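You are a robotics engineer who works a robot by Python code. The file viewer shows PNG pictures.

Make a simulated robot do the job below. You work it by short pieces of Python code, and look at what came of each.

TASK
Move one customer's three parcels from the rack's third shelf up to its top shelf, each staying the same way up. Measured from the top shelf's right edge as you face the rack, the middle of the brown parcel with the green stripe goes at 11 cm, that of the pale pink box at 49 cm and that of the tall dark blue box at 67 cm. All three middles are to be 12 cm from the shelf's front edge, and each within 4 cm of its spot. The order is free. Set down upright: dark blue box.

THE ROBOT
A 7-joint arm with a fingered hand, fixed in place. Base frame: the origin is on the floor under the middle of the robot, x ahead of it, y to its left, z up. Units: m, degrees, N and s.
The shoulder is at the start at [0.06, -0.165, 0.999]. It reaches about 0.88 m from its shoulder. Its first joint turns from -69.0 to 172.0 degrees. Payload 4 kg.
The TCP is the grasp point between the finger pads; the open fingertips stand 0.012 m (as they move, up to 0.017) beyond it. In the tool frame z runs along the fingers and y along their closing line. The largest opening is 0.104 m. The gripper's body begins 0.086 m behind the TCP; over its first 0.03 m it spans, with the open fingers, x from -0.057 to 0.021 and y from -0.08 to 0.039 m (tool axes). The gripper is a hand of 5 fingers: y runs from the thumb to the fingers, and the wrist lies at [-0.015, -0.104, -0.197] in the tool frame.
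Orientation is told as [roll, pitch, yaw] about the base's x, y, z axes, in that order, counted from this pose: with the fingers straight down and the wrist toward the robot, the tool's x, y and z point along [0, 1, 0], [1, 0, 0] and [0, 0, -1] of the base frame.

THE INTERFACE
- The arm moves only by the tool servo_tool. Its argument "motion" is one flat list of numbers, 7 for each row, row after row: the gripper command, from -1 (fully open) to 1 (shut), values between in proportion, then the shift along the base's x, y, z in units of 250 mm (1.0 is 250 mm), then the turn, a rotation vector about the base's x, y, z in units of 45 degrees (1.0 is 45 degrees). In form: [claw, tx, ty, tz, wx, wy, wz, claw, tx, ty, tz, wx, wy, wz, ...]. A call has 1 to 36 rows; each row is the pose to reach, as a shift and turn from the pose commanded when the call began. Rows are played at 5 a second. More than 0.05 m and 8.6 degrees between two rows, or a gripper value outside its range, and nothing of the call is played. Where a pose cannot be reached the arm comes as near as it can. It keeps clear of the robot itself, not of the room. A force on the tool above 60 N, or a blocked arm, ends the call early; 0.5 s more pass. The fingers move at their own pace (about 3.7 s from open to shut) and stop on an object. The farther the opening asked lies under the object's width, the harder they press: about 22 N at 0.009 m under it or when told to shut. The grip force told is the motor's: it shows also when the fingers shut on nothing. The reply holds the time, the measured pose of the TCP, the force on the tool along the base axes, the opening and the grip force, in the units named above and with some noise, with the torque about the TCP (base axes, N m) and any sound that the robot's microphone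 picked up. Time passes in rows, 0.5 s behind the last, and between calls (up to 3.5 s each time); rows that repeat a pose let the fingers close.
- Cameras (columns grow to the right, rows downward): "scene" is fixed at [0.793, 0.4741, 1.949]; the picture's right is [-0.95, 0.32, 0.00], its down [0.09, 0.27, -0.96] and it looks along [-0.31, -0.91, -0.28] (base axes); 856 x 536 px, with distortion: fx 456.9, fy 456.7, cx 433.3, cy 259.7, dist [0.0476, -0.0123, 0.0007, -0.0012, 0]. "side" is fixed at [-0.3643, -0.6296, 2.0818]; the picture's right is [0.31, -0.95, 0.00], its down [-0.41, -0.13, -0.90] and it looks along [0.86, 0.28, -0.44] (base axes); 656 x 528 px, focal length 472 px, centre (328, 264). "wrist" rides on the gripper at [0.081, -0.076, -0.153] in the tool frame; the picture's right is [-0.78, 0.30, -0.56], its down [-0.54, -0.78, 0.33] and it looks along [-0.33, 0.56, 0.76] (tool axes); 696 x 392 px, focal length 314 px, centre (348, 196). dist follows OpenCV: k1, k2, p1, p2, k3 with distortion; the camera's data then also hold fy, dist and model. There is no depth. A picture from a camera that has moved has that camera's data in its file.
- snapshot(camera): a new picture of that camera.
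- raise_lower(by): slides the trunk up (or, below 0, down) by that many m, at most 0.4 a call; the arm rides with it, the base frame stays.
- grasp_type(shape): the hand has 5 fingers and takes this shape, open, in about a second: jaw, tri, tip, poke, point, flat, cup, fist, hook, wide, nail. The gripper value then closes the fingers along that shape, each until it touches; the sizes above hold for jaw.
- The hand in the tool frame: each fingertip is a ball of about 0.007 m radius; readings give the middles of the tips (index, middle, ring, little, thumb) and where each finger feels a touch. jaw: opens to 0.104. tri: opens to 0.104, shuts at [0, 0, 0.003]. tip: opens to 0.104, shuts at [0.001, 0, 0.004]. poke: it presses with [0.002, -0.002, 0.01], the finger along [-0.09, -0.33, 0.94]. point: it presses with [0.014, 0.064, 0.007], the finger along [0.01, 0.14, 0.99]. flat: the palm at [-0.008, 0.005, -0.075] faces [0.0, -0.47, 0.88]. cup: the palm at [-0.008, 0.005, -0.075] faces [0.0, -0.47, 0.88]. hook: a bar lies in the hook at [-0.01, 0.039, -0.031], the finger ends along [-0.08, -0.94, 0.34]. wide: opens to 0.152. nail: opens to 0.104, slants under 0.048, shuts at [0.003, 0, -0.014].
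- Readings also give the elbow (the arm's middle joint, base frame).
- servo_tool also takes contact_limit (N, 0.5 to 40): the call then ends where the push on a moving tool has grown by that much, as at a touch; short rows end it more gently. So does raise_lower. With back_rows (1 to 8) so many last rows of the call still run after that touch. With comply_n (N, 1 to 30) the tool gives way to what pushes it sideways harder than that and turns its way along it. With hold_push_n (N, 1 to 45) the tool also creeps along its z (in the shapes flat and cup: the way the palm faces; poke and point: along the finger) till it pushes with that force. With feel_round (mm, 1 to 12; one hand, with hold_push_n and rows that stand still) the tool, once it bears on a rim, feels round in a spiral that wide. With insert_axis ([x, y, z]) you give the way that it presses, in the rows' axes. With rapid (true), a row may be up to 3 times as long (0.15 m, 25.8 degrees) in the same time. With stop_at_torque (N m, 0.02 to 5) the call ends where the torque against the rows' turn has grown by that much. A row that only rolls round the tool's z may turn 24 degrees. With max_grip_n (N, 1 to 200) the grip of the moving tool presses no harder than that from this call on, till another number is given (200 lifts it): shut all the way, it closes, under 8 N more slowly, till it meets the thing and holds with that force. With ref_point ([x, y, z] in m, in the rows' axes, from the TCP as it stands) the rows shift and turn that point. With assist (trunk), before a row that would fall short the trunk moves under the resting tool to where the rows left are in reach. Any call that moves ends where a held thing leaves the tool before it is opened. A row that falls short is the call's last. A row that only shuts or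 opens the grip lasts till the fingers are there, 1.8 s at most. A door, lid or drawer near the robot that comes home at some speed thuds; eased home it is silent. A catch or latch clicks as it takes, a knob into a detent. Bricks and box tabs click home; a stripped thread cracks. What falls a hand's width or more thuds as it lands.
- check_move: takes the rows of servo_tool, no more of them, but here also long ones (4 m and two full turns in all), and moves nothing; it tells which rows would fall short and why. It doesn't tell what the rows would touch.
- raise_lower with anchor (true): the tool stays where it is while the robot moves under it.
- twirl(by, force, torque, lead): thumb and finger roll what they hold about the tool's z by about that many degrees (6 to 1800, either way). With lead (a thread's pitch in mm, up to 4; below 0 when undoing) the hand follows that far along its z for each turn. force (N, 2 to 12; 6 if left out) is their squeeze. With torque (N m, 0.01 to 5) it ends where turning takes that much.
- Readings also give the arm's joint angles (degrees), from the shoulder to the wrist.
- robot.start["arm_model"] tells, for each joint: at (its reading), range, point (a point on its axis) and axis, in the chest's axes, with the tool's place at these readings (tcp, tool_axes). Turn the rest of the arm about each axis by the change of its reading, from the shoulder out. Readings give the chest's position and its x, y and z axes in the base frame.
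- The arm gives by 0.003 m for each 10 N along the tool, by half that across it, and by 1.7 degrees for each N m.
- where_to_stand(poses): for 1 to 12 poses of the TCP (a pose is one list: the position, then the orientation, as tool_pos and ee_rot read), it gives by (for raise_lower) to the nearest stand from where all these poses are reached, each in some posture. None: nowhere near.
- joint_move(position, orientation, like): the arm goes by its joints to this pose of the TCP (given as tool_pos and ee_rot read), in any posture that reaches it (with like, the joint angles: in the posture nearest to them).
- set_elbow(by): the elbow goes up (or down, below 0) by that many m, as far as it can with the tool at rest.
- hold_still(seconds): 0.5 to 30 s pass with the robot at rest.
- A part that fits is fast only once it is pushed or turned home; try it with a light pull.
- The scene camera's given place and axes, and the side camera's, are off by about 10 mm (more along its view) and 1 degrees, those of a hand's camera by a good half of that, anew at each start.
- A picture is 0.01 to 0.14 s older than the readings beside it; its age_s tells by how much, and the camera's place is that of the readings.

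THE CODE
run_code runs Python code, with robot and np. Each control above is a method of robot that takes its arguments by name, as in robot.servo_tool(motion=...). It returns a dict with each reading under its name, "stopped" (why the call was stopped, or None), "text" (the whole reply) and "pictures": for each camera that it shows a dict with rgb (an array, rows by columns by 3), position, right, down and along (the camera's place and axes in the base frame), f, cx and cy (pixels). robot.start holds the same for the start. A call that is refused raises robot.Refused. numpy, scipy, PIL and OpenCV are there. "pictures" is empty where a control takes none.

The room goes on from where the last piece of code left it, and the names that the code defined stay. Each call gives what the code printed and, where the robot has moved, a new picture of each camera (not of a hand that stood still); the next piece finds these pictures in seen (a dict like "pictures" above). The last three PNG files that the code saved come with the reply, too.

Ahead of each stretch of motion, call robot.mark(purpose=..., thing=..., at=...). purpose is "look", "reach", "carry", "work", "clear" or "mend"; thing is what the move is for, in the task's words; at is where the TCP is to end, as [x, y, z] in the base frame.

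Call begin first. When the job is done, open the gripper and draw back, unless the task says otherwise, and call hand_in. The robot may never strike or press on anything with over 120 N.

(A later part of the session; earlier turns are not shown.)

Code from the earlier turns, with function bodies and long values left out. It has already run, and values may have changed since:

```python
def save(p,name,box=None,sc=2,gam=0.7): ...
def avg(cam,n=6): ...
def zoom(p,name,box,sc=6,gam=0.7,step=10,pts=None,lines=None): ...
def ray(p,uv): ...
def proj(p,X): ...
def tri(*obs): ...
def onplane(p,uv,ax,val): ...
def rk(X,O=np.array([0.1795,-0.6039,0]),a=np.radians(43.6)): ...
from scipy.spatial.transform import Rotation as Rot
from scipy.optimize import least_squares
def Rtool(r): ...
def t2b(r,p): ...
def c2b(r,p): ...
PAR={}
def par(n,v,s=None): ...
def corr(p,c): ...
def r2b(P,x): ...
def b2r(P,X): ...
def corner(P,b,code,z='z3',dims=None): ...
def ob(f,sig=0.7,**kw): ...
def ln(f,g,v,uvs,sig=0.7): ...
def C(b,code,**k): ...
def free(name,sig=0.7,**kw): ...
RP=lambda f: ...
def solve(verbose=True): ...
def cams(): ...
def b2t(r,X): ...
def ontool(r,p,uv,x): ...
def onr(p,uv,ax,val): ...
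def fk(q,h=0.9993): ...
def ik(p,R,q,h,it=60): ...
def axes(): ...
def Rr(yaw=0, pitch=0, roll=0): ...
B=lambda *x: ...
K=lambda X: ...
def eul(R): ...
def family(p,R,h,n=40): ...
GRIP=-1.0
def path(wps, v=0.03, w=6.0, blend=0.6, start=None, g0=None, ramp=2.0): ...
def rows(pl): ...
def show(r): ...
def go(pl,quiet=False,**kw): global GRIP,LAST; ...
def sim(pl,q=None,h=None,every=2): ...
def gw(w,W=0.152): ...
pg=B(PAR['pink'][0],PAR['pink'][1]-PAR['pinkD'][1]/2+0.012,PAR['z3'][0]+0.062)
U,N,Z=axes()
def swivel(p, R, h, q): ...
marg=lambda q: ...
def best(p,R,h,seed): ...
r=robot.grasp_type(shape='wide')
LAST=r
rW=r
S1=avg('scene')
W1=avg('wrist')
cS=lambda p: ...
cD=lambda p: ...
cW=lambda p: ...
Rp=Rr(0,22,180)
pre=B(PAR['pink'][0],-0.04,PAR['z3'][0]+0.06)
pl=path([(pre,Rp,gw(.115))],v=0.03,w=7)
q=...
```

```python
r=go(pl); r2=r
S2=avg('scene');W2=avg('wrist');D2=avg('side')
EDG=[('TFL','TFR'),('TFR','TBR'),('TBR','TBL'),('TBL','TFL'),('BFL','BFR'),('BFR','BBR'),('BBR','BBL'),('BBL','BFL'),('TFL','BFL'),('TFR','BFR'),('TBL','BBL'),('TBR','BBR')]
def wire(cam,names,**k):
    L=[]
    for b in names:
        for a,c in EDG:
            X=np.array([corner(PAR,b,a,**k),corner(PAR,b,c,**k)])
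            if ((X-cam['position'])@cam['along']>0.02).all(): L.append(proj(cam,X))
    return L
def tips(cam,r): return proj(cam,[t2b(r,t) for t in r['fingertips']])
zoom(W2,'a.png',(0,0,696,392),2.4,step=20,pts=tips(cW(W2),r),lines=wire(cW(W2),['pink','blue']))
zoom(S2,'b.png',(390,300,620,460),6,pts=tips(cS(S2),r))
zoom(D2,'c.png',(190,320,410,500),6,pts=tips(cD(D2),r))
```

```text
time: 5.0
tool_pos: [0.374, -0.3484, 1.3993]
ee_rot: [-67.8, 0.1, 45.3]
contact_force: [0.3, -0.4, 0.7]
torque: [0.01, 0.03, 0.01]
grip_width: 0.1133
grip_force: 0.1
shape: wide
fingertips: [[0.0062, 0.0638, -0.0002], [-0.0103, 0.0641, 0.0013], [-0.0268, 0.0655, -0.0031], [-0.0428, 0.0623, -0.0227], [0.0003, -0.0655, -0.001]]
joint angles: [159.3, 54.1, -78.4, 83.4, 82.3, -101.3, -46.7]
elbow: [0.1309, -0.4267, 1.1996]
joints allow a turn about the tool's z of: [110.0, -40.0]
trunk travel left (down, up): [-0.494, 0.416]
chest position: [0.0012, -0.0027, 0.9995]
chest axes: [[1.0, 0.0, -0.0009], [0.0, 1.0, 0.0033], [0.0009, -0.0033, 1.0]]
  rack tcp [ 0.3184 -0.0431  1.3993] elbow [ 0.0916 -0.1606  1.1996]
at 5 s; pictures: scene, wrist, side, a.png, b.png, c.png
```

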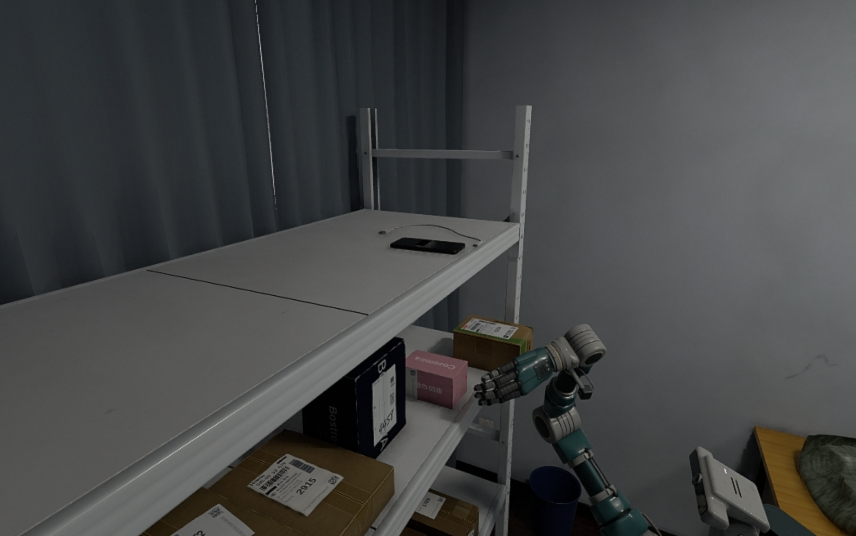

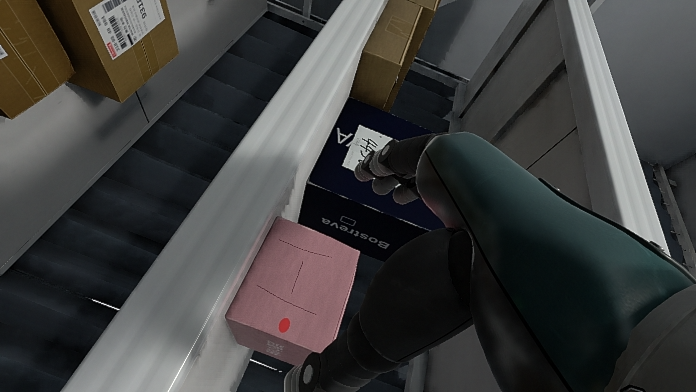

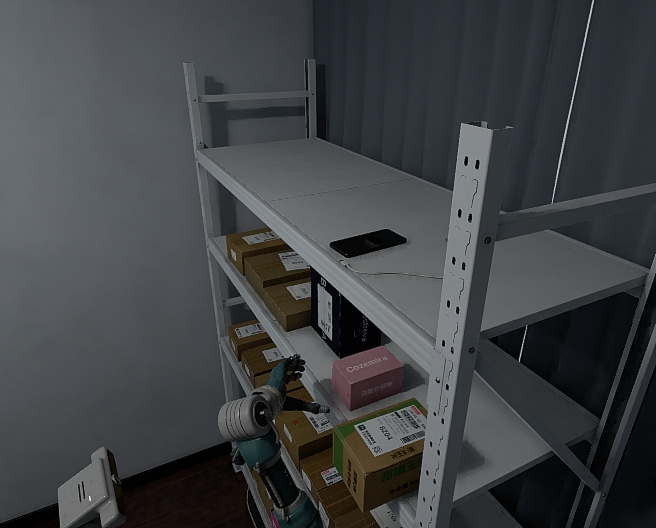

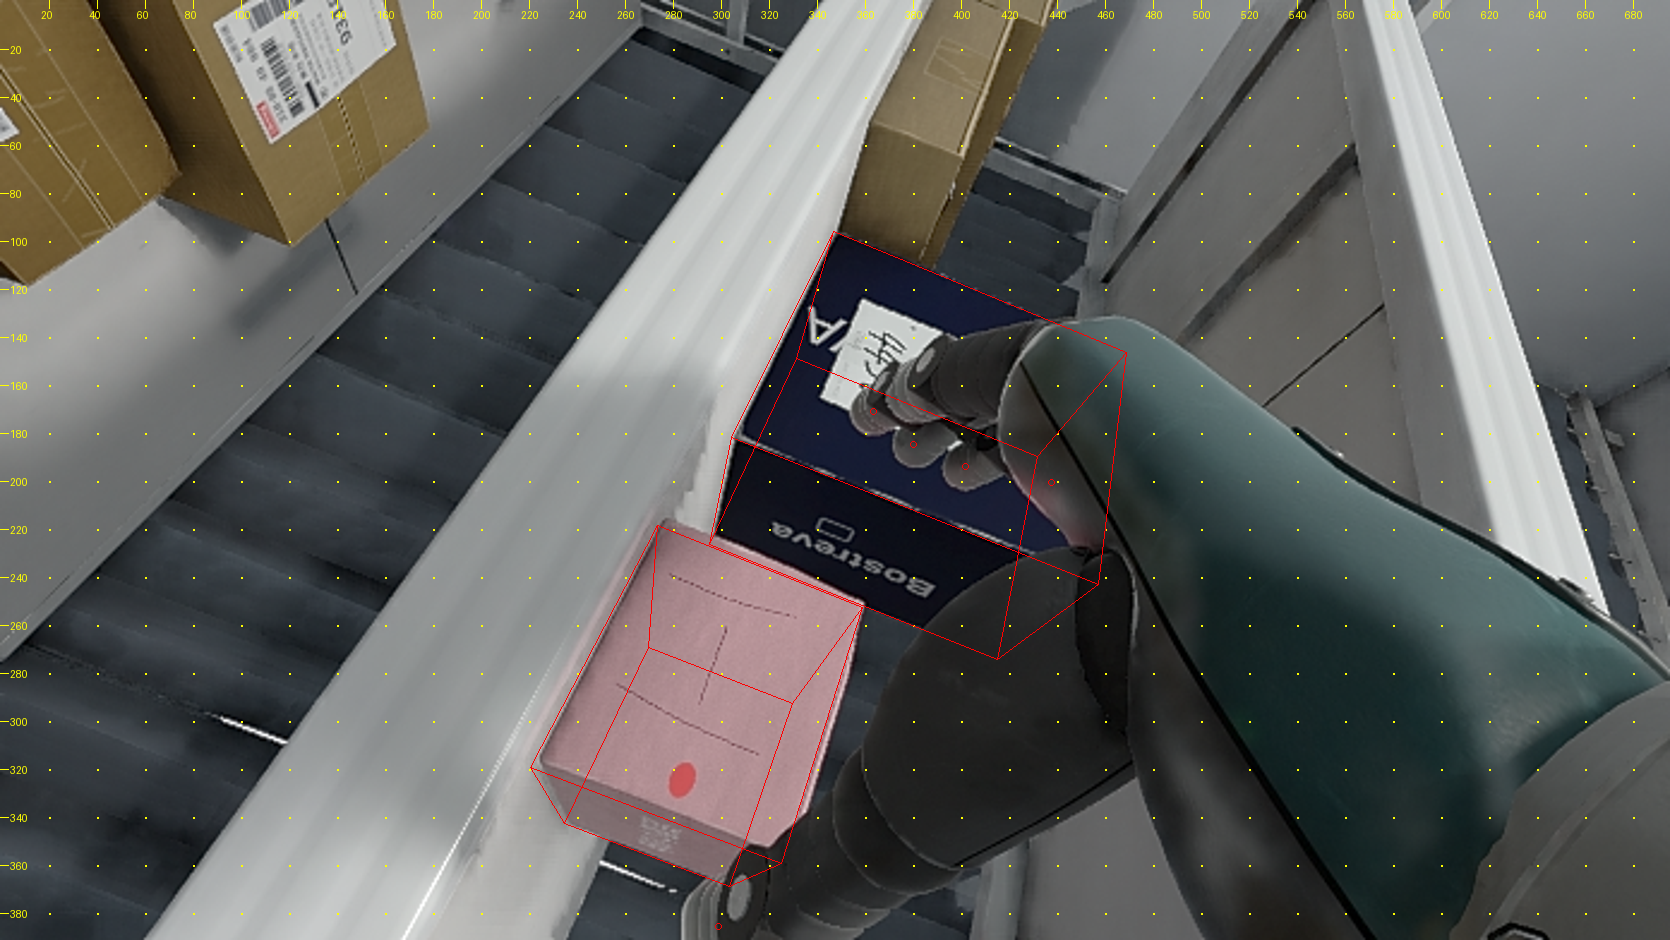

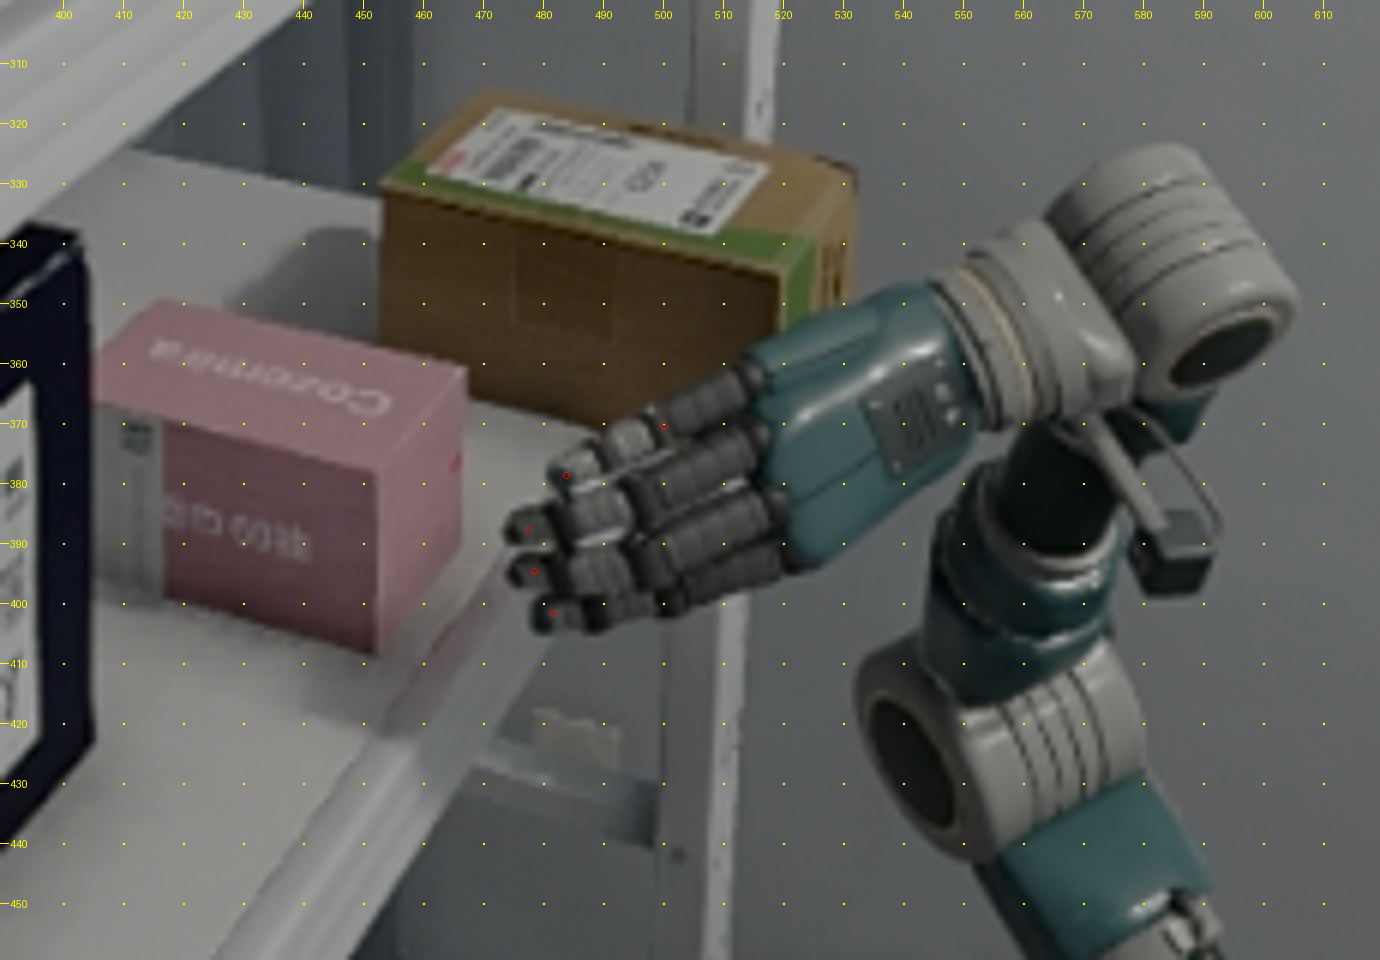

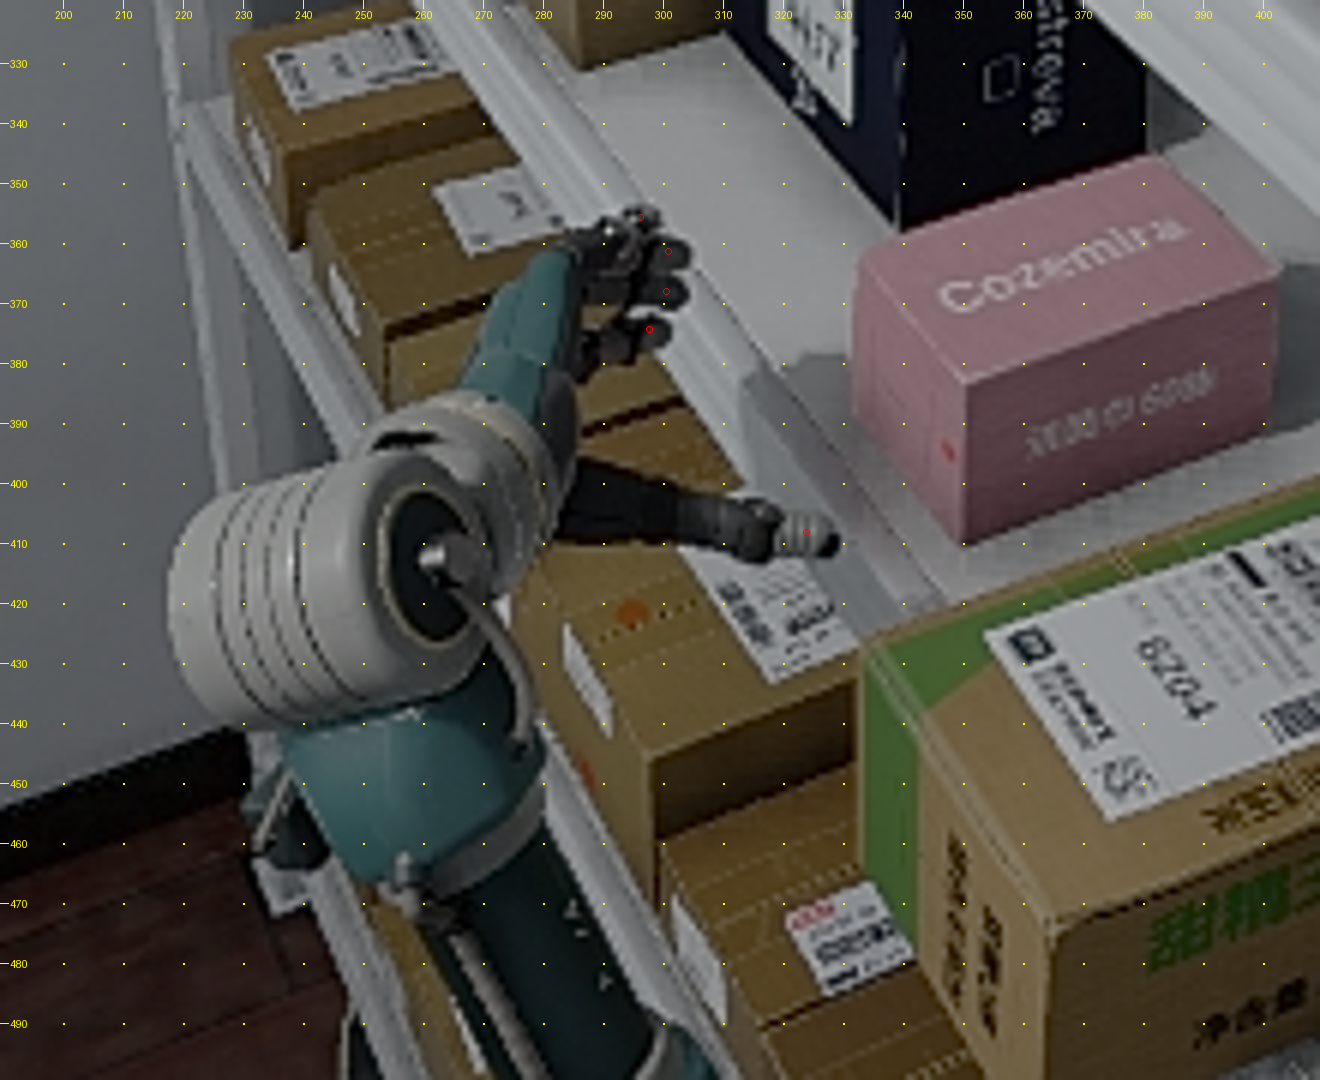

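```python
Rp=Rr(0,15,180)
pg=B(0.320,0.049,PAR['z3'][0]+0.0245)
robot.mark(purpose='reach',thing='pale pink box',at=[float(x) for x in pg])
pl=path([(pg-0.035*N+0.004*Z,Rp,gw(.118)),(pg,Rp,gw(.118))],v=0.02)
pl+= [(pg,Rp,gw(.118)),(pg,Rp,gw(.072)),(pg,Rp,gw(.072)),(pg,Rp,gw(.072))]
r=go(pl); r3=r
S3=avg('scene',3);W3=avg('wrist',3);D3=avg('side',3)
zoom(S3,'b.png',(390,300,620,460),6)
zoom(D3,'c.png',(220,320,420,480),6)
```

```text
time: 8.4
tool_pos: [0.4388, -0.4095, 1.3649]
ee_rot: [-75.1, 0.2, 45.1]
contact_force: [-0.5, 1.4, 3.4]
mean force: [-0.32, 0.22, 0.43]
torque: [-0.12, 0.15, -0.15]
grip_width: 0.0901
grip_force: 22.0
shape: wide
fingertips: [[0.006, 0.0428, 0.0043], [-0.0106, 0.0439, 0.0034], [-0.0284, 0.0436, 0.0004], [-0.0434, 0.0517, -0.0165], [-0.0002, -0.0584, 0.002]]
touch: [[0.0063, 0.0389, 0.0045], [-0.0108, 0.039, 0.0037], [-0.0285, 0.039, 0.0003], [-0.0438, 0.0385, -0.0297], [0.0006, -0.048, -0.0155]]
joint angles: [148.5, 63.4, -76.3, 88.5, 75.1, -88.9, -55.1]
elbow: [0.1446, -0.463, 1.1459]
joints allow a turn about the tool's z of: [130.0, -110.0]
trunk travel left (down, up): [-0.494, 0.416]
chest position: [0.0011, -0.0025, 0.9994]
chest axes: [[1.0, 0.0, -0.0008], [0.0, 1.0, 0.0031], [0.0008, -0.0031, 1.0]]
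  rack tcp [0.3206 0.046  1.3649] elbow [ 0.0755 -0.1253  1.1459]
at 8 s; pictures: scene, wrist, side, b.png, c.png
```

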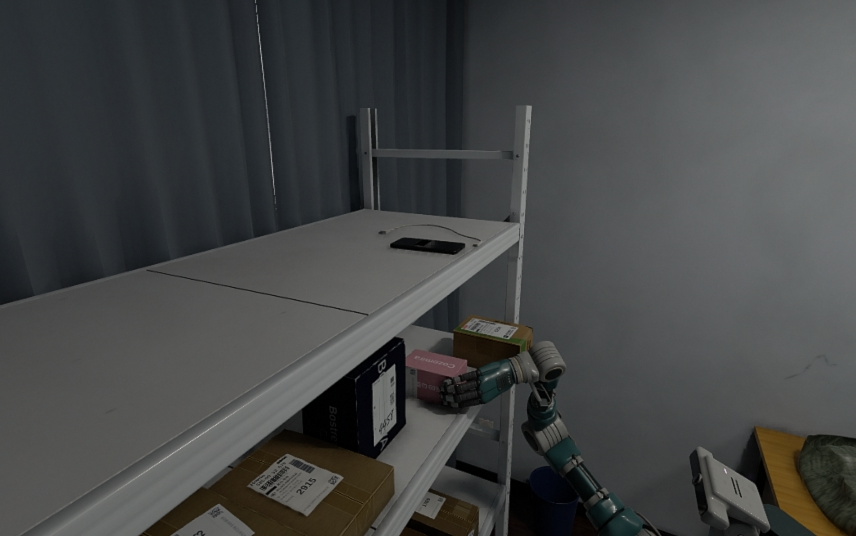

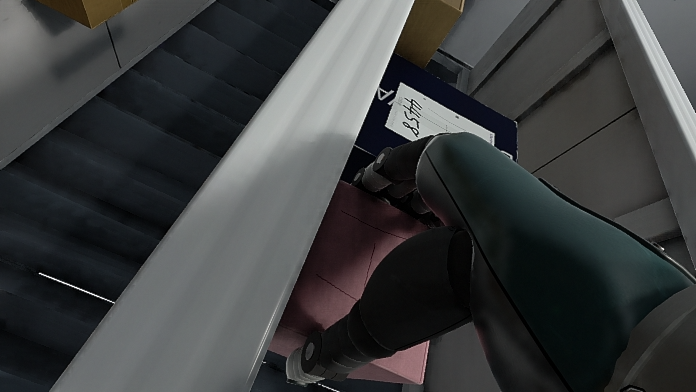

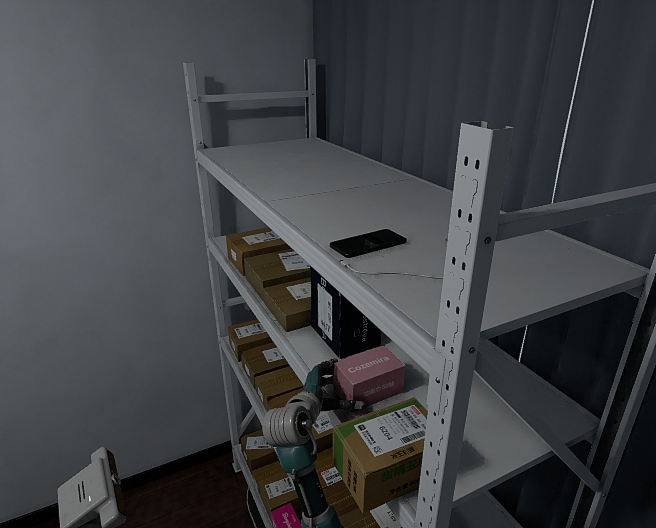

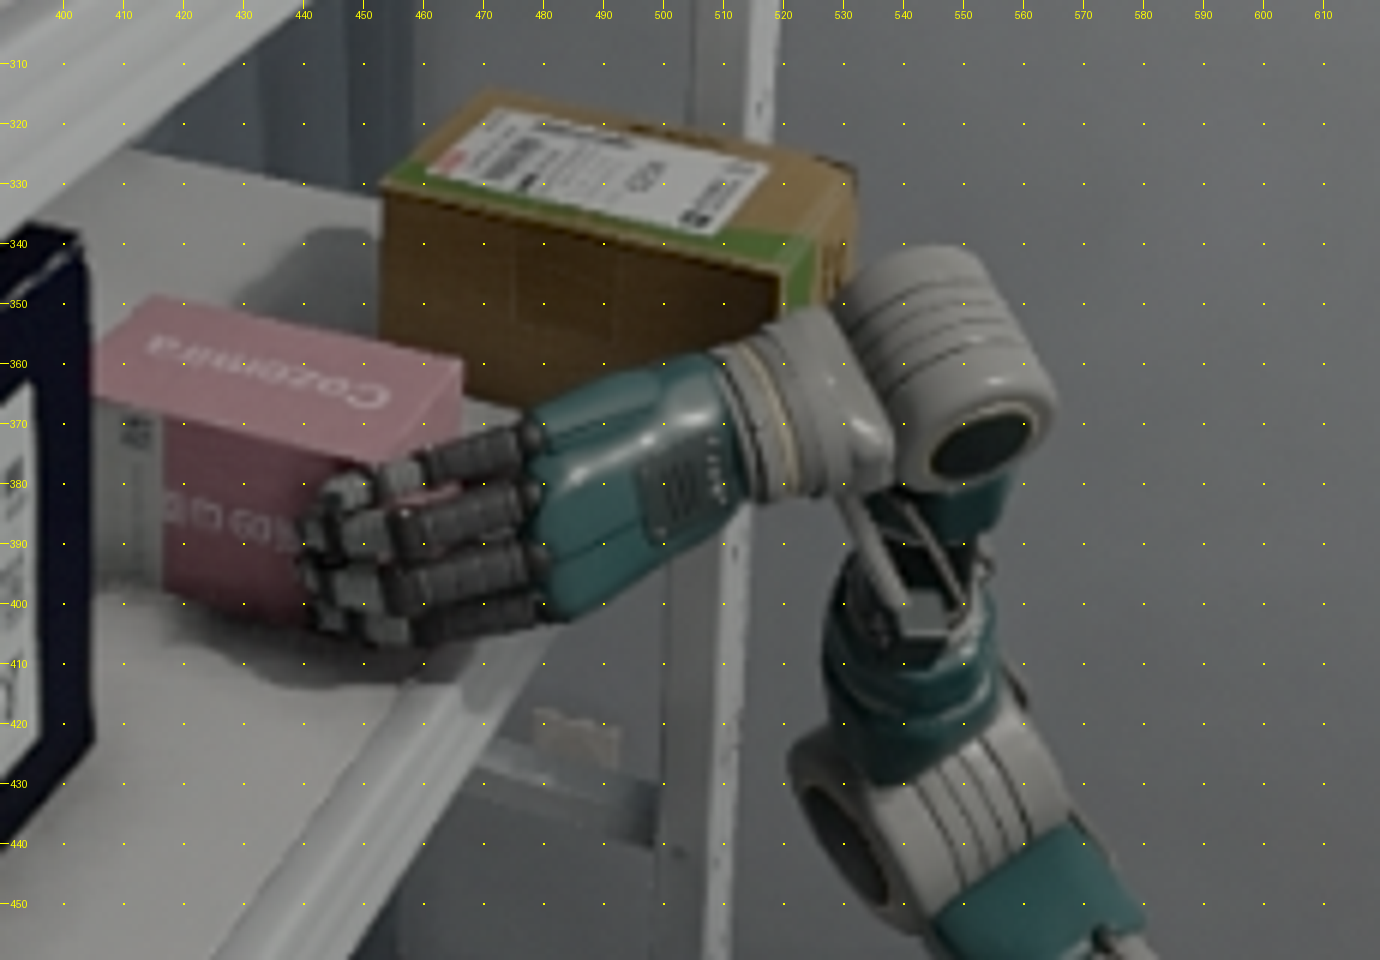

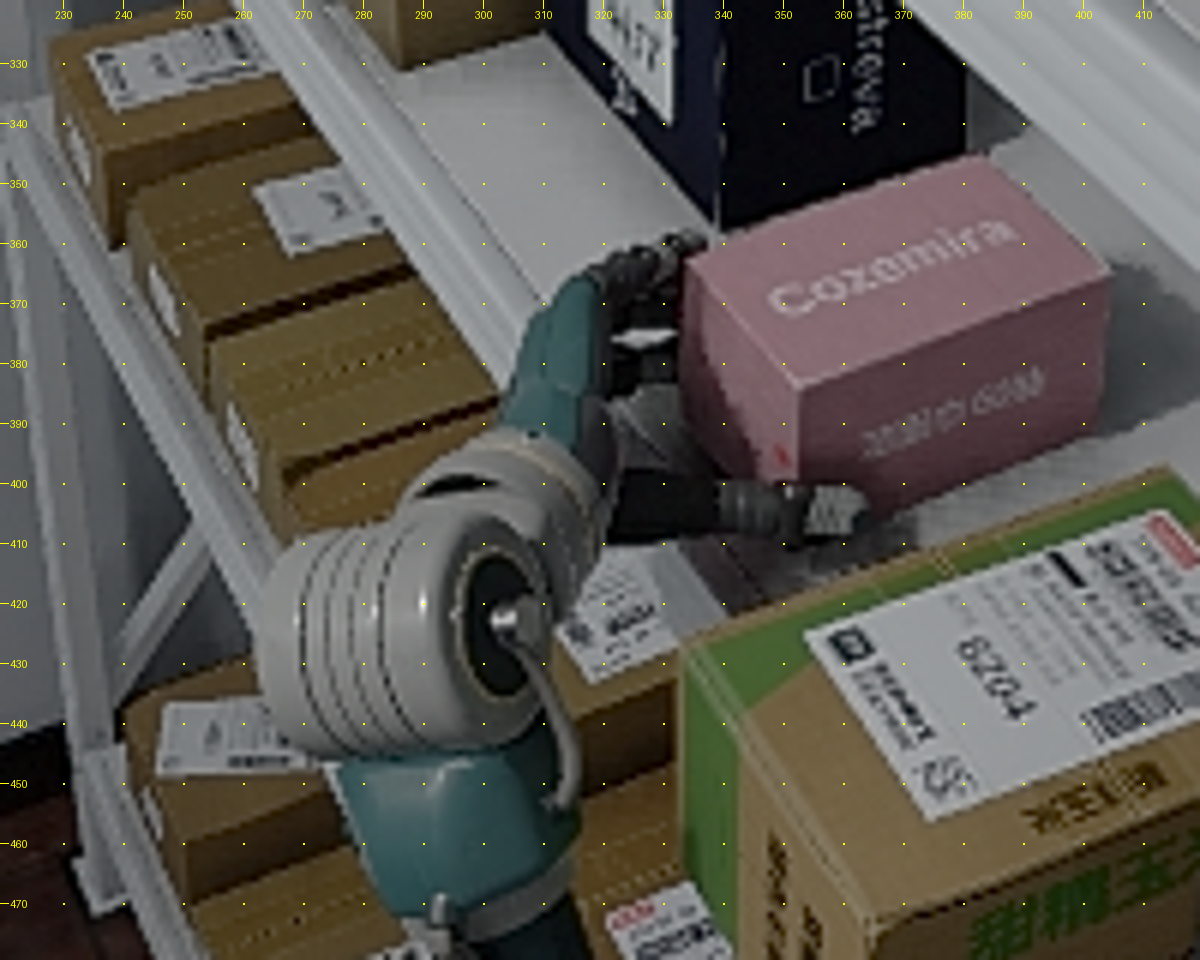

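```python
pink_goal=B(0.487+0.005,0.122-0.053+0.003,PAR['z4'][0]+0.0245)
robot.mark(purpose='carry',thing='pale pink box',at=[float(x) for x in pink_goal])
p1=pg+0.02*Z-0.03*N
pl=path([(pg+0.014*Z,Rp,None),(p1,Rp,None)],v=0.012); pl+=[pl[-1]]*2
r=go(pl); r4=r
S4=avg('scene',3);W4=avg('wrist',3);D4=avg('side',3)
zoom(S4,'b.png',(390,300,620,460),6)
zoom(D4,'c.png',(220,320,420,480),6)
```

```text
time: 10.3
tool_pos: [0.4166, -0.3884, 1.3846]
ee_rot: [-74.9, -0.1, 45.3]
contact_force: [1.1, 0.5, -2.4]
mean force: [-0.44, 0.18, -1.79]
torque: [0.08, 0.12, 0.0]
grip_width: 0.0906
grip_force: 21.9
shape: wide
fingertips: [[0.006, 0.0428, 0.0043], [-0.0107, 0.044, 0.005], [-0.027, 0.043, 0.0002], [-0.0417, 0.0459, -0.0143], [0.0009, -0.0558, 0.003]]
touch: [[0.0067, 0.0382, 0.0043], [-0.0108, 0.0387, 0.0053], [-0.0271, 0.0388, -0.0005], [-0.0437, 0.0378, -0.0219], [0.0009, -0.0484, -0.0147]]
joint angles: [150.9, 60.2, -74.7, 87.5, 75.5, -93.0, -53.4]
elbow: [0.1445, -0.4501, 1.1647]
joints allow a turn about the tool's z of: [120.0, -80.0]
trunk travel left (down, up): [-0.494, 0.416]
chest position: [0.0016, -0.0031, 0.9994]
chest axes: [[1.0, 0.0, -0.0013], [0.0, 1.0, 0.0037], [0.0013, -0.0037, 1.0]]
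  rack tcp [0.32   0.0154 1.3846] elbow [ 0.0846 -0.1344  1.1647]
at 10 s; pictures: scene, wrist, side, b.png, c.png
```

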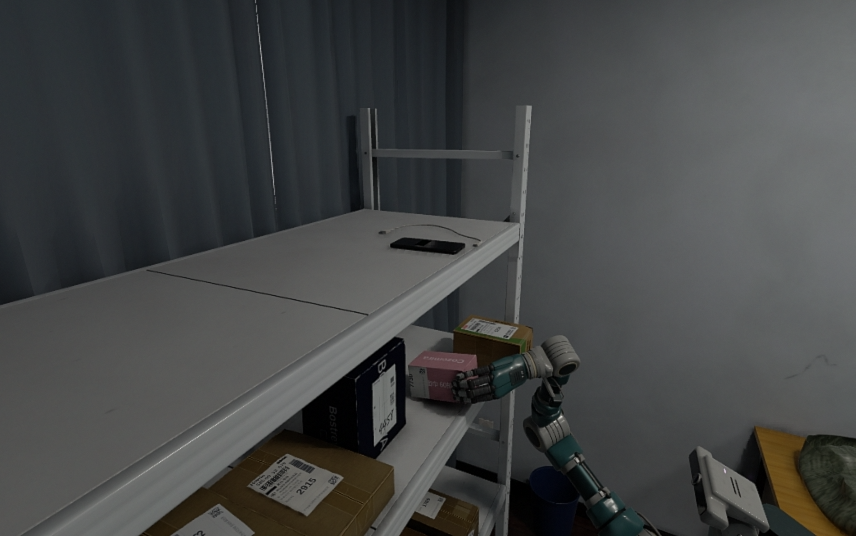

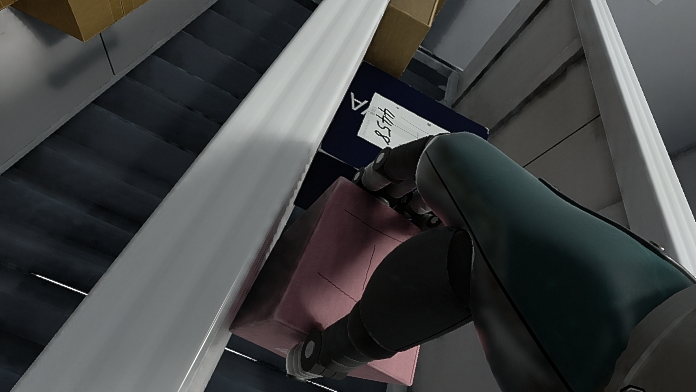

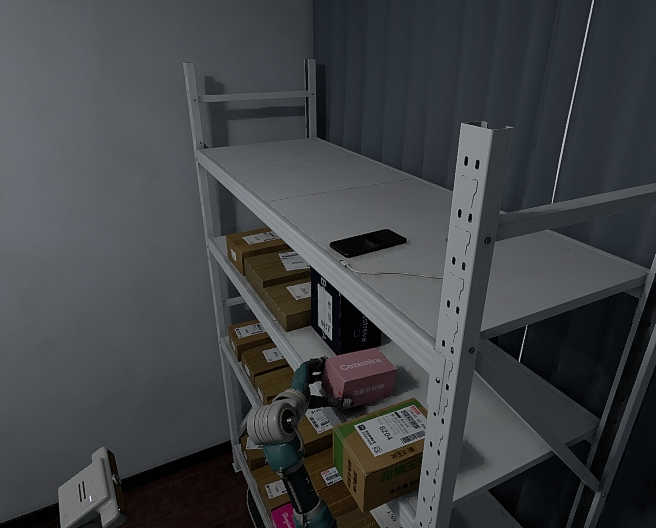

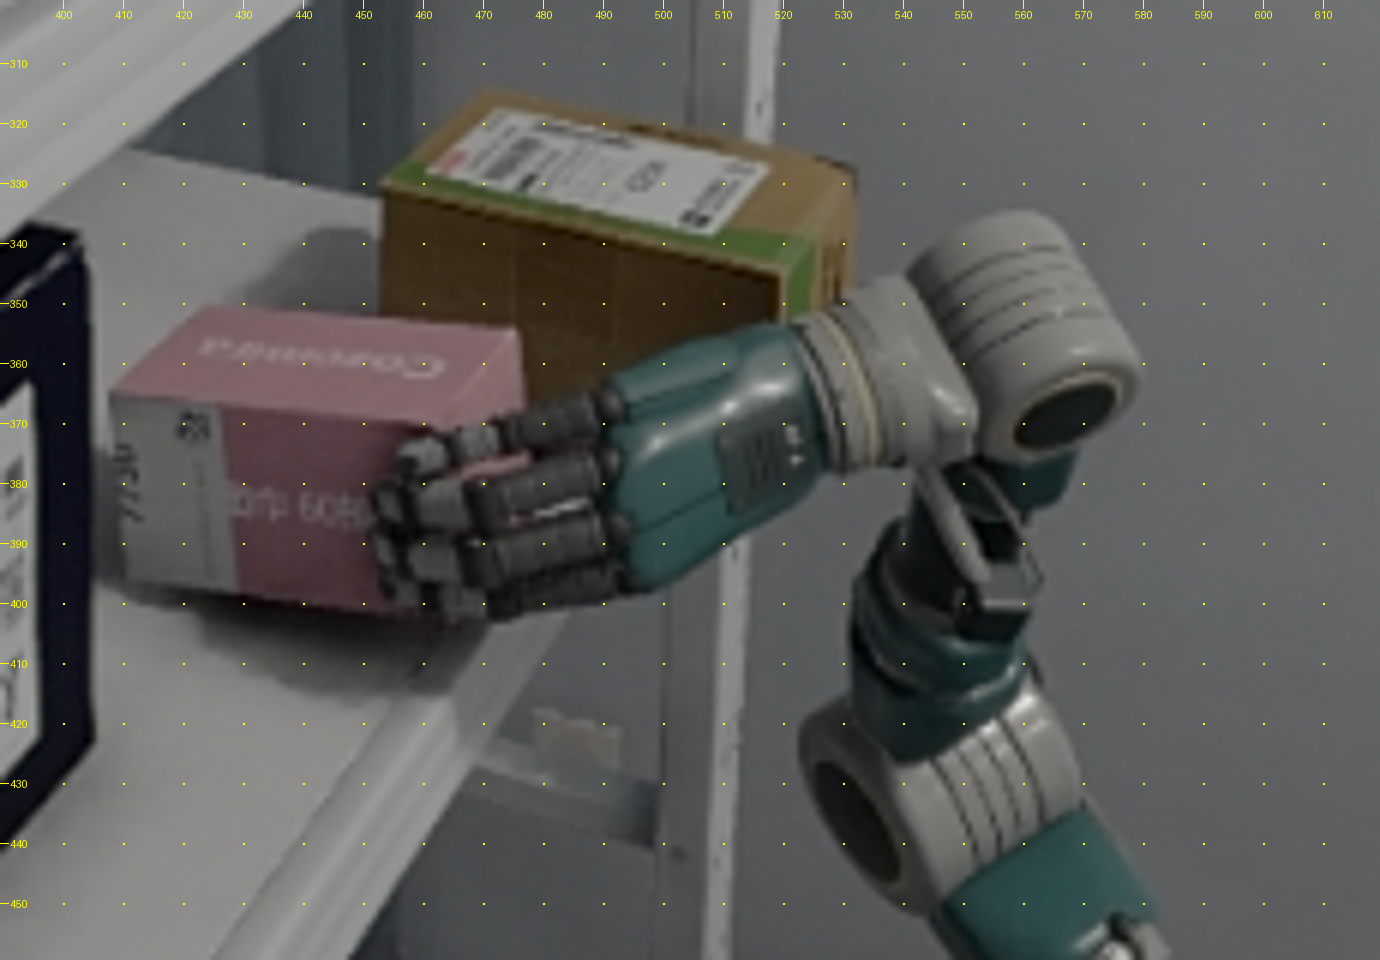

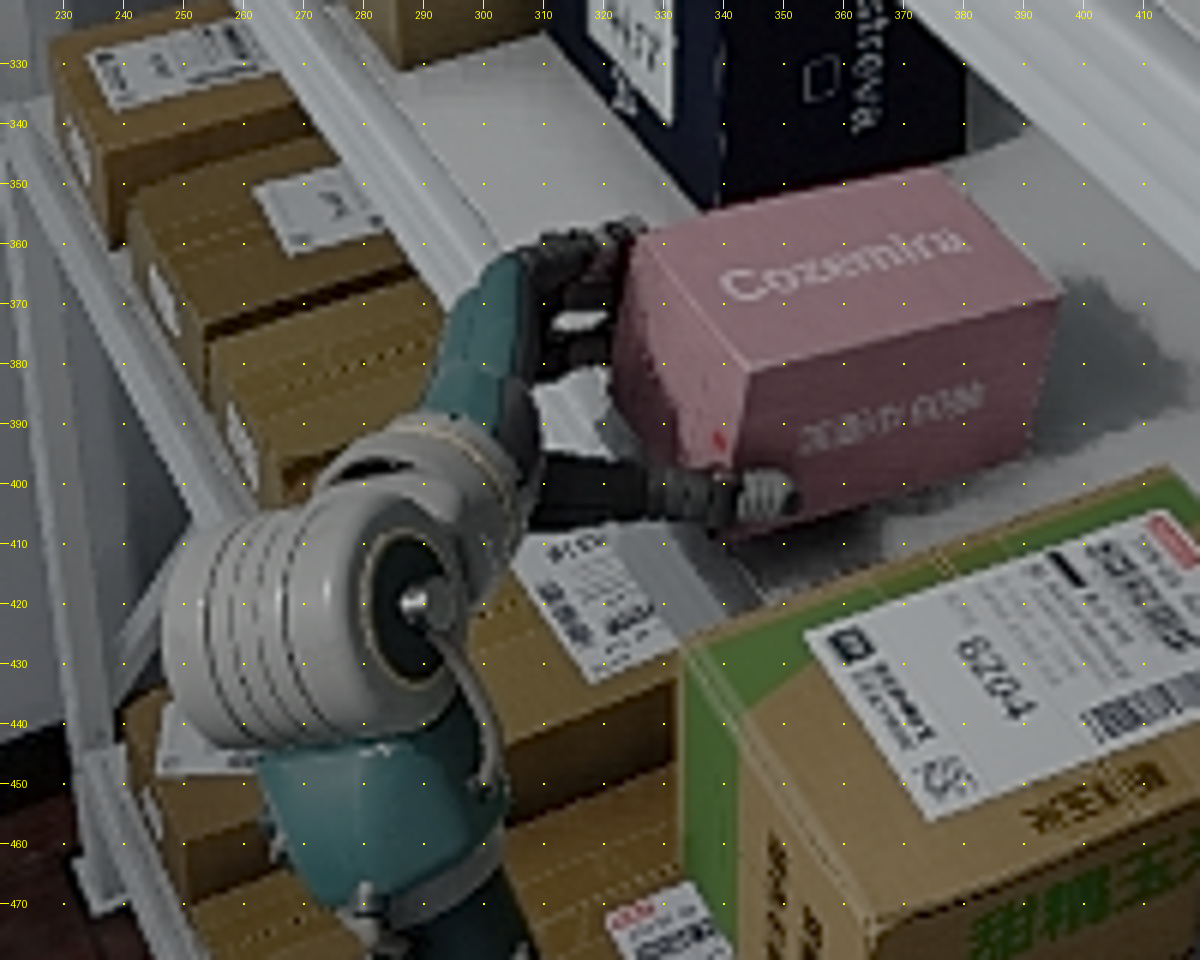

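```python
def fit6(dims,obs,x0,lines=()):
    w,d,h=dims
    loc=lambda c:np.array([w/2*(1 if c[2]=='L' else -1),d/2*(1 if c[1]=='B' else -1),h/2*(1 if c[0]=='T' else -1)])
    def pt(x,c): return x[:3]+Rot.from_rotvec(x[3:]).apply(loc(c))
    def res(x):
        r=[]
        for cam,c,uv in obs: r+=list(proj(cam,B(pt(x,c)))[0]-uv)
        for cam,c1,c2,uv in lines:
            o,dd=ray(cam,uv); nn=np.cross(B(pt(x,c1))-o,B(pt(x,c2))-o); r.append(nn@dd/np.linalg.norm(nn)*cam['f'])
        return r
    so=least_squares(res,np.r_[x0,0,0,0][:6]); x=so.x
    print('centre',x[:3],'rot(u,n,z)',np.degrees(x[3:]),'rms',np.sqrt(np.mean(so.fun**2)))
    for c in['BFL','BFR','BBL','BBR']: print(' ',c,pt(x,c))
    return x
s,d=cS(S4),cD(D4)
x=fit6(PAR['pinkD'],[(s,'TBR',(423.5,350)),(s,'TFR',(475.5,354)),(s,'TBL',(407.5,365)),(s,'BBL',(410.5,396.5)),(d,'TFL',(326,359.5)),(d,'TFR',(344.3,381)),(d,'TBL',(375.5,347)),(d,'TBR',(396.3,368)),(d,'BBR',(391,395)),(d,'BFR',(340.5,409.5))],[.32,.07,1.39])
```

```text
centre [0.3145 0.0748 1.3892] rot(u,n,z) [-7.1001 -0.9392 -1.7493] rms 0.46064804813211857
  BFL [0.3553 0.0012 1.36  ]
  BFR [0.2706 0.0037 1.3585]
  BBL [0.3596 0.1364 1.3432]
  BBR [0.2749 0.1389 1.3416]
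at 10 s; pictures: none, as the robot has not moved
```

```python
def Rx(R,deg): return R@Rot.from_rotvec([np.radians(deg),0,0]).as_matrix()
Rp2=Rx(Rr(0,41,180),-5)
print('thumb tip rel',K(B(0,0,0)+Rp2@[0,-.056,.003]),'index',K(B(0,0,0)+Rp2@[.006,.045,.004]))
BOX={'brown':([.049,-.07,1.34],[.17,.114,1.434]),'post':([-.042,-.002,0],[0,.045,2.0]),'shelf3':([0,0,1.29],[1.4,.5,1.34]),'beam4':([0,0,1.651],[1.4,.03,1.702]),'shelf4':([0,0,1.66],[1.4,.5,1.702]),'blue':([.452,.099,1.34],[.622,.225,1.538])}
def dbox(P,b): return np.linalg.norm(np.maximum(0,np.maximum(np.array(b[0])-P,P-np.array(b[1]))),axis=1)
def clear(q,h,skip=()):
    p,R,pts,axs=fk(q,h); t=np.linspace(0,1,15)[:,None]
    segs={'upper':(pts[1],pts[3],.05),'elbow':(pts[3]-.03*axs[3],pts[3]+.03*axs[3],.052),'fore':(pts[3],pts[5],.04),'wrist':(pts[5]-.015*axs[5],pts[5]+.022*axs[5],.042),'flange':(pts[5],pts[5]+.08*axs[6],.042),'cam':(p+R@[.081,-.076,-.153],p+R@[.087,-.086,-.167],.025)}
    o=[]
    for k,(a,b,rad) in segs.items():
        Pp=K(a)+(K(b)-K(a))*t
        for n,bx in BOX.items():
            if n not in skip:o.append((round(float(dbox(Pp,bx).min()-rad),3),k,n))
    return sorted(o)[0]
pg2=B(.318,.081,1.402)
for h in[1.0,1.1,1.2,1.25,1.3,1.415]:
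    q,e=ik(pg2,Rp2,LAST['joint angles'],h); print('h',h,np.round(q),clear(q,h))
    for c in sorted(swivel(pg2,Rp2,h,q),key=lambda c:c[2])[::3][:8]: print('    ',np.round(c),np.round(K(fk(c,h)[2][3]),2),clear(c,h))
```

```text
thumb tip rel [-0.0555  0.0059 -0.0052] index [ 0.0452 -0.0039 -0.0046]
h 1.0 [ 153.   42.  -76.   37.   83. -101.  -67.] (-0.016, 'fore', 'brown')
     [ 170.   39. -130.   37.  125.  -87.  -71.] [ 0.13 -0.21  1.27] (-0.003, 'fore', 'brown')
     [ 165.   41. -112.   37.  111.  -91.  -69.] [ 0.13 -0.19  1.26] (-0.008, 'fore', 'brown')
     [159.  42. -94.  37.  97. -96. -67.] [ 0.14 -0.18  1.25] (-0.013, 'fore', 'brown')
     [ 153.   42.  -76.   37.   83. -101.  -67.] [ 0.16 -0.16  1.24] (-0.016, 'fore', 'brown')
     [ 147.   40.  -58.   37.   69. -105.  -69.] [ 0.18 -0.15  1.23] (-0.014, 'fore', 'brown')
     [ 142.   37.  -41.   37.   54. -110.  -71.] [ 0.2  -0.15  1.23] (-0.009, 'fore', 'brown')
     [ 139.   33.  -25.   37.   38. -113.  -75.] [ 0.22 -0.15  1.23] (-0.002, 'fore', 'brown')
h 1.1 [143.  63. -75.  72.  89. -96. -53.] (-0.035, 'fore', 'brown')
     [ 167.   62. -112.   72.  104.  -84.  -55.] [ 0.05 -0.16  1.27] (-0.02, 'fore', 'brown')
     [155.  63. -94.  72.  96. -90. -53.] [ 0.07 -0.14  1.26] (-0.028, 'fore', 'brown')
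     [143.  63. -75.  72.  89. -96. -53.] [ 0.09 -0.12  1.24] (-0.035, 'fore', 'brown')
     [ 132.   60.  -57.   72.   81. -102.  -54.] [ 0.11 -0.1   1.23] (-0.04, 'fore', 'brown')
     [ 123.   56.  -39.   72.   71. -109.  -56.] [ 0.15 -0.09  1.22] (-0.039, 'fore', 'brown')
h 1.2 [135.  78. -77.  93.  91. -87. -48.] (-0.031, 'fore', 'brown')
     [ 165.   77. -113.   93.   97.  -80.  -48.] [ 0.02 -0.14  1.29] (-0.021, 'fore', 'brown')
     [150.  78. -95.  93.  94. -84. -48.] [ 0.03 -0.13  1.28] (-0.026, 'fore', 'brown')
     [135.  78. -77.  93.  91. -87. -48.] [ 0.04 -0.12  1.27] (-0.031, 'fore', 'brown')
     [120.  76. -58.  93.  88. -91. -48.] [ 0.05 -0.11  1.26] (-0.036, 'fore', 'brown')
     [106.  73. -40.  93.  83. -96. -48.] [ 0.07 -0.1   1.25] (-0.04, 'fore', 'brown')
     [  95.   67.  -23.   93.   76. -103.  -49.] [ 0.1  -0.08  1.23] (-0.04, 'fore', 'brown')
     [  90.   58.   -8.   93.   66. -113.  -53.] [ 0.15 -0.06  1.22] (-0.038, 'fore', 'brown')
h 1.25 [132.  85. -79. 101.  91. -81. -46.] (-0.024, 'fore', 'brown')
     [ 169.   84. -120.  101.   94.  -77.  -46.] [ 0.   -0.15  1.3 ] (-0.019, 'fore', 'brown')
     [ 153.   85. -102.  101.   93.  -79.  -46.] [ 0.01 -0.14  1.29] (-0.021, 'fore', 'brown')
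     [137.  85. -85. 101.  92. -81. -46.] [ 0.01 -0.14  1.29] (-0.023, 'fore', 'brown')
     [121.  84. -67. 101.  90. -82. -46.] [ 0.02 -0.13  1.28] (-0.025, 'fore', 'brown')
     [105.  83. -50. 101.  89. -84. -46.] [ 0.02 -0.12  1.28] (-0.028, 'fore', 'brown')
     [ 90.  81. -32. 101.  86. -88. -46.] [ 0.03 -0.12  1.27] (-0.033, 'fore', 'brown')
     [ 78.  75. -14. 101.  81. -95. -47.] [ 0.06 -0.1   1.25] (-0.04, 'fore', 'brown')
     [  73.   64.   -1.  101.   71. -106.  -50.] [ 0.11 -0.08  1.23] (-0.04, 'fore', 'brown')
h 1.3 [128.  91. -82. 108.  90. -75. -46.] (-0.016, 'fore', 'brown')
     [ 168.   91. -121.  108.   90.  -76.  -46.] [-0.01 -0.15  1.31] (-0.017, 'fore', 'brown')
     [ 151.   91. -104.  108.   90.  -75.  -46.] [-0.01 -0.15  1.31] (-0.017, 'fore', 'brown')
     [134.  91. -88. 108.  90. -75. -46.] [-0.01 -0.15  1.31] (-0.016, 'fore', 'brown')
     [117.  91. -71. 108.  91. -75. -46.] [-0.01 -0.15  1.31] (-0.016, 'fore', 'brown')
     [100.  91. -54. 108.  91. -74. -46.] [-0.01 -0.15  1.31] (-0.015, 'fore', 'brown')
     [ 82.  92. -37. 108.  91. -74. -46.] [-0.01 -0.15  1.32] (-0.014, 'fore', 'brown')
     [ 24. 142. -24. 108. 161. -27. -87.] [ 0.01 -0.31  1.55] (0.03, 'cam', 'brown')
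     [ 65.  93. -21. 108.  92. -72. -46.] [-0.02 -0.16  1.32] (-0.011, 'fore', 'brown')
h 1.415 [122. 103. -93. 120.  85. -58. -46.] (0.016, 'fore', 'brown')
     [ 164.  107. -126.  120.   79.  -71.  -48.] [-0.02 -0.17  1.33] (-0.004, 'fore', 'brown')
     [ 146.  104. -113.  120.   82.  -65.  -47.] [-0.03 -0.18  1.36] (0.005, 'fore', 'brown')
     [128. 103. -98. 120.  84. -60. -46.] [-0.04 -0.19  1.38] (0.014, 'fore', 'brown')
     [110. 103. -83. 120.  86. -56. -46.] [-0.05 -0.2   1.4 ] (0.022, 'fore', 'brown')
     [ 91. 104. -68. 120.  88. -51. -45.] [-0.06 -0.21  1.42] (0.03, 'cam', 'brown')
     [ 73. 107. -54. 120.  91. -45. -45.] [-0.06 -0.22  1.45] (0.03, 'cam', 'brown')
     [ 56. 112. -43. 120.  96. -37. -46.] [-0.06 -0.23  1.49] (0.03, 'cam', 'brown')
     [ 41. 121. -36. 120. 106. -26. -50.] [-0.05 -0.25  1.55] (0.03, 'cam', 'brown')
at 10 s; pictures: none, as the robot has not moved
```

```python
pg2=B(.383,.052,1.402)
for h in[1.0]:
    q,e=ik(pg2,Rp2,LAST['joint angles'],h); print('h',h,np.round(q),clear(q,h))
    for c in sorted(swivel(pg2,Rp2,h,q),key=lambda c:c[2])[::3][:8]: print('    ',np.round(c),np.round(K(fk(c,h)[2][3]),2),clear(c,h))
for nm,pp,h in [('out',(.44,-.10,1.425),1.0),('up',(.44,-.10,1.825),1.4),('over',(.49,.11,1.785),1.4),('over',(.49,.11,1.785),1.415),('place',(.49,.127,1.764),1.4)]:
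    q,e=ik(B(pp),Rp2,q,h); print(nm,np.round(q),round(e,4),clear(q,h))
```

```text
h 1.0 [149.  40. -76.  46.  85. -98. -57.] (0.029, 'fore', 'brown')
     [ 169.   37. -129.   46.  125.  -82.  -61.] [ 0.14 -0.22  1.28] (0.036, 'fore', 'brown')
     [ 163.   40. -112.   46.  111.  -87.  -58.] [ 0.14 -0.19  1.26] (0.031, 'fore', 'brown')
     [156.  41. -94.  46.  98. -93. -57.] [ 0.16 -0.17  1.25] (0.028, 'fore', 'brown')
     [149.  40. -76.  46.  85. -98. -57.] [ 0.18 -0.16  1.24] (0.029, 'fore', 'brown')
     [ 143.   38.  -58.   46.   71. -104.  -58.] [ 0.2  -0.15  1.23] (0.033, 'fore', 'brown')
     [ 138.   34.  -41.   46.   57. -109.  -61.] [ 0.23 -0.14  1.22] (0.044, 'fore', 'brown')
     [ 134.   30.  -25.   46.   41. -114.  -65.] [ 0.26 -0.14  1.22] (0.055, 'fore', 'brown')
out [ 154.   33.  -74.   61.   88. -105.  -34.] 0.0 (0.087, 'elbow', 'brown')
up [ 154.   33.  -74.   61.   88. -105.  -34.] 0.0 (0.121, 'elbow', 'beam4')
over [142.  25. -77.  22.  83. -87. -66.] 0.0002 (0.087, 'fore', 'beam4')
over [140.  30. -77.  33.  83. -87. -61.] 0.0 (0.074, 'fore', 'beam4')
place [139.  29. -77.  29.  83. -85. -64.] 0.0 (0.06, 'fore', 'beam4')
at 10 s; pictures: none, as the robot has not moved
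```

```python
p2=B(.386,-0.009,pg[2]+0.0005)
robot.mark(purpose='mend',thing='pale pink box',at=[float(x) for x in p2])
pl=path([(B(.35,0.006,pg[2]+0.006),Rp,None),(p2,Rp,None)],v=0.016)
pl+=[(p2,Rp,GRIP),(p2,Rp,gw(.128))]
r=go(pl); r5=r
S5=avg('scene',3);W5=avg('wrist',3);D5=avg('side',3)
zoom(S5,'b.png',(380,320,610,480),6)
zoom(D5,'c.png',(220,310,420,470),6)
```

```text
time: 13.8
tool_pos: [0.4445, -0.3213, 1.3663]
ee_rot: [-75.1, 0.0, 45.1]
contact_force: [0.4, 0.5, -0.2]
mean force: [-0.16, 0.0, -0.19]
torque: [0.0, -0.03, 0.01]
grip_width: 0.1297
grip_force: 0.1
shape: wide
fingertips: [[0.0058, 0.0699, -0.0055], [-0.0111, 0.0706, -0.0026], [-0.0268, 0.071, -0.0061], [-0.0436, 0.0673, -0.0269], [0.0006, -0.0718, -0.0061]]
joint angles: [148.0, 56.3, -76.4, 94.6, 73.4, -91.6, -42.4]
elbow: [0.1629, -0.4364, 1.1749]
joints allow a turn about the tool's z of: [110.0, -100.0]
trunk travel left (down, up): [-0.494, 0.416]
chest position: [0.0005, -0.0036, 0.9989]
chest axes: [[1.0, 0.0, -0.0013], [0.0, 1.0, 0.0032], [0.0013, -0.0032, 1.0]]
  rack tcp [ 0.3872 -0.0121  1.3663] elbow [ 0.1072 -0.131   1.1749]
at 14 s; pictures: scene, wrist, side, b.png, c.png
```

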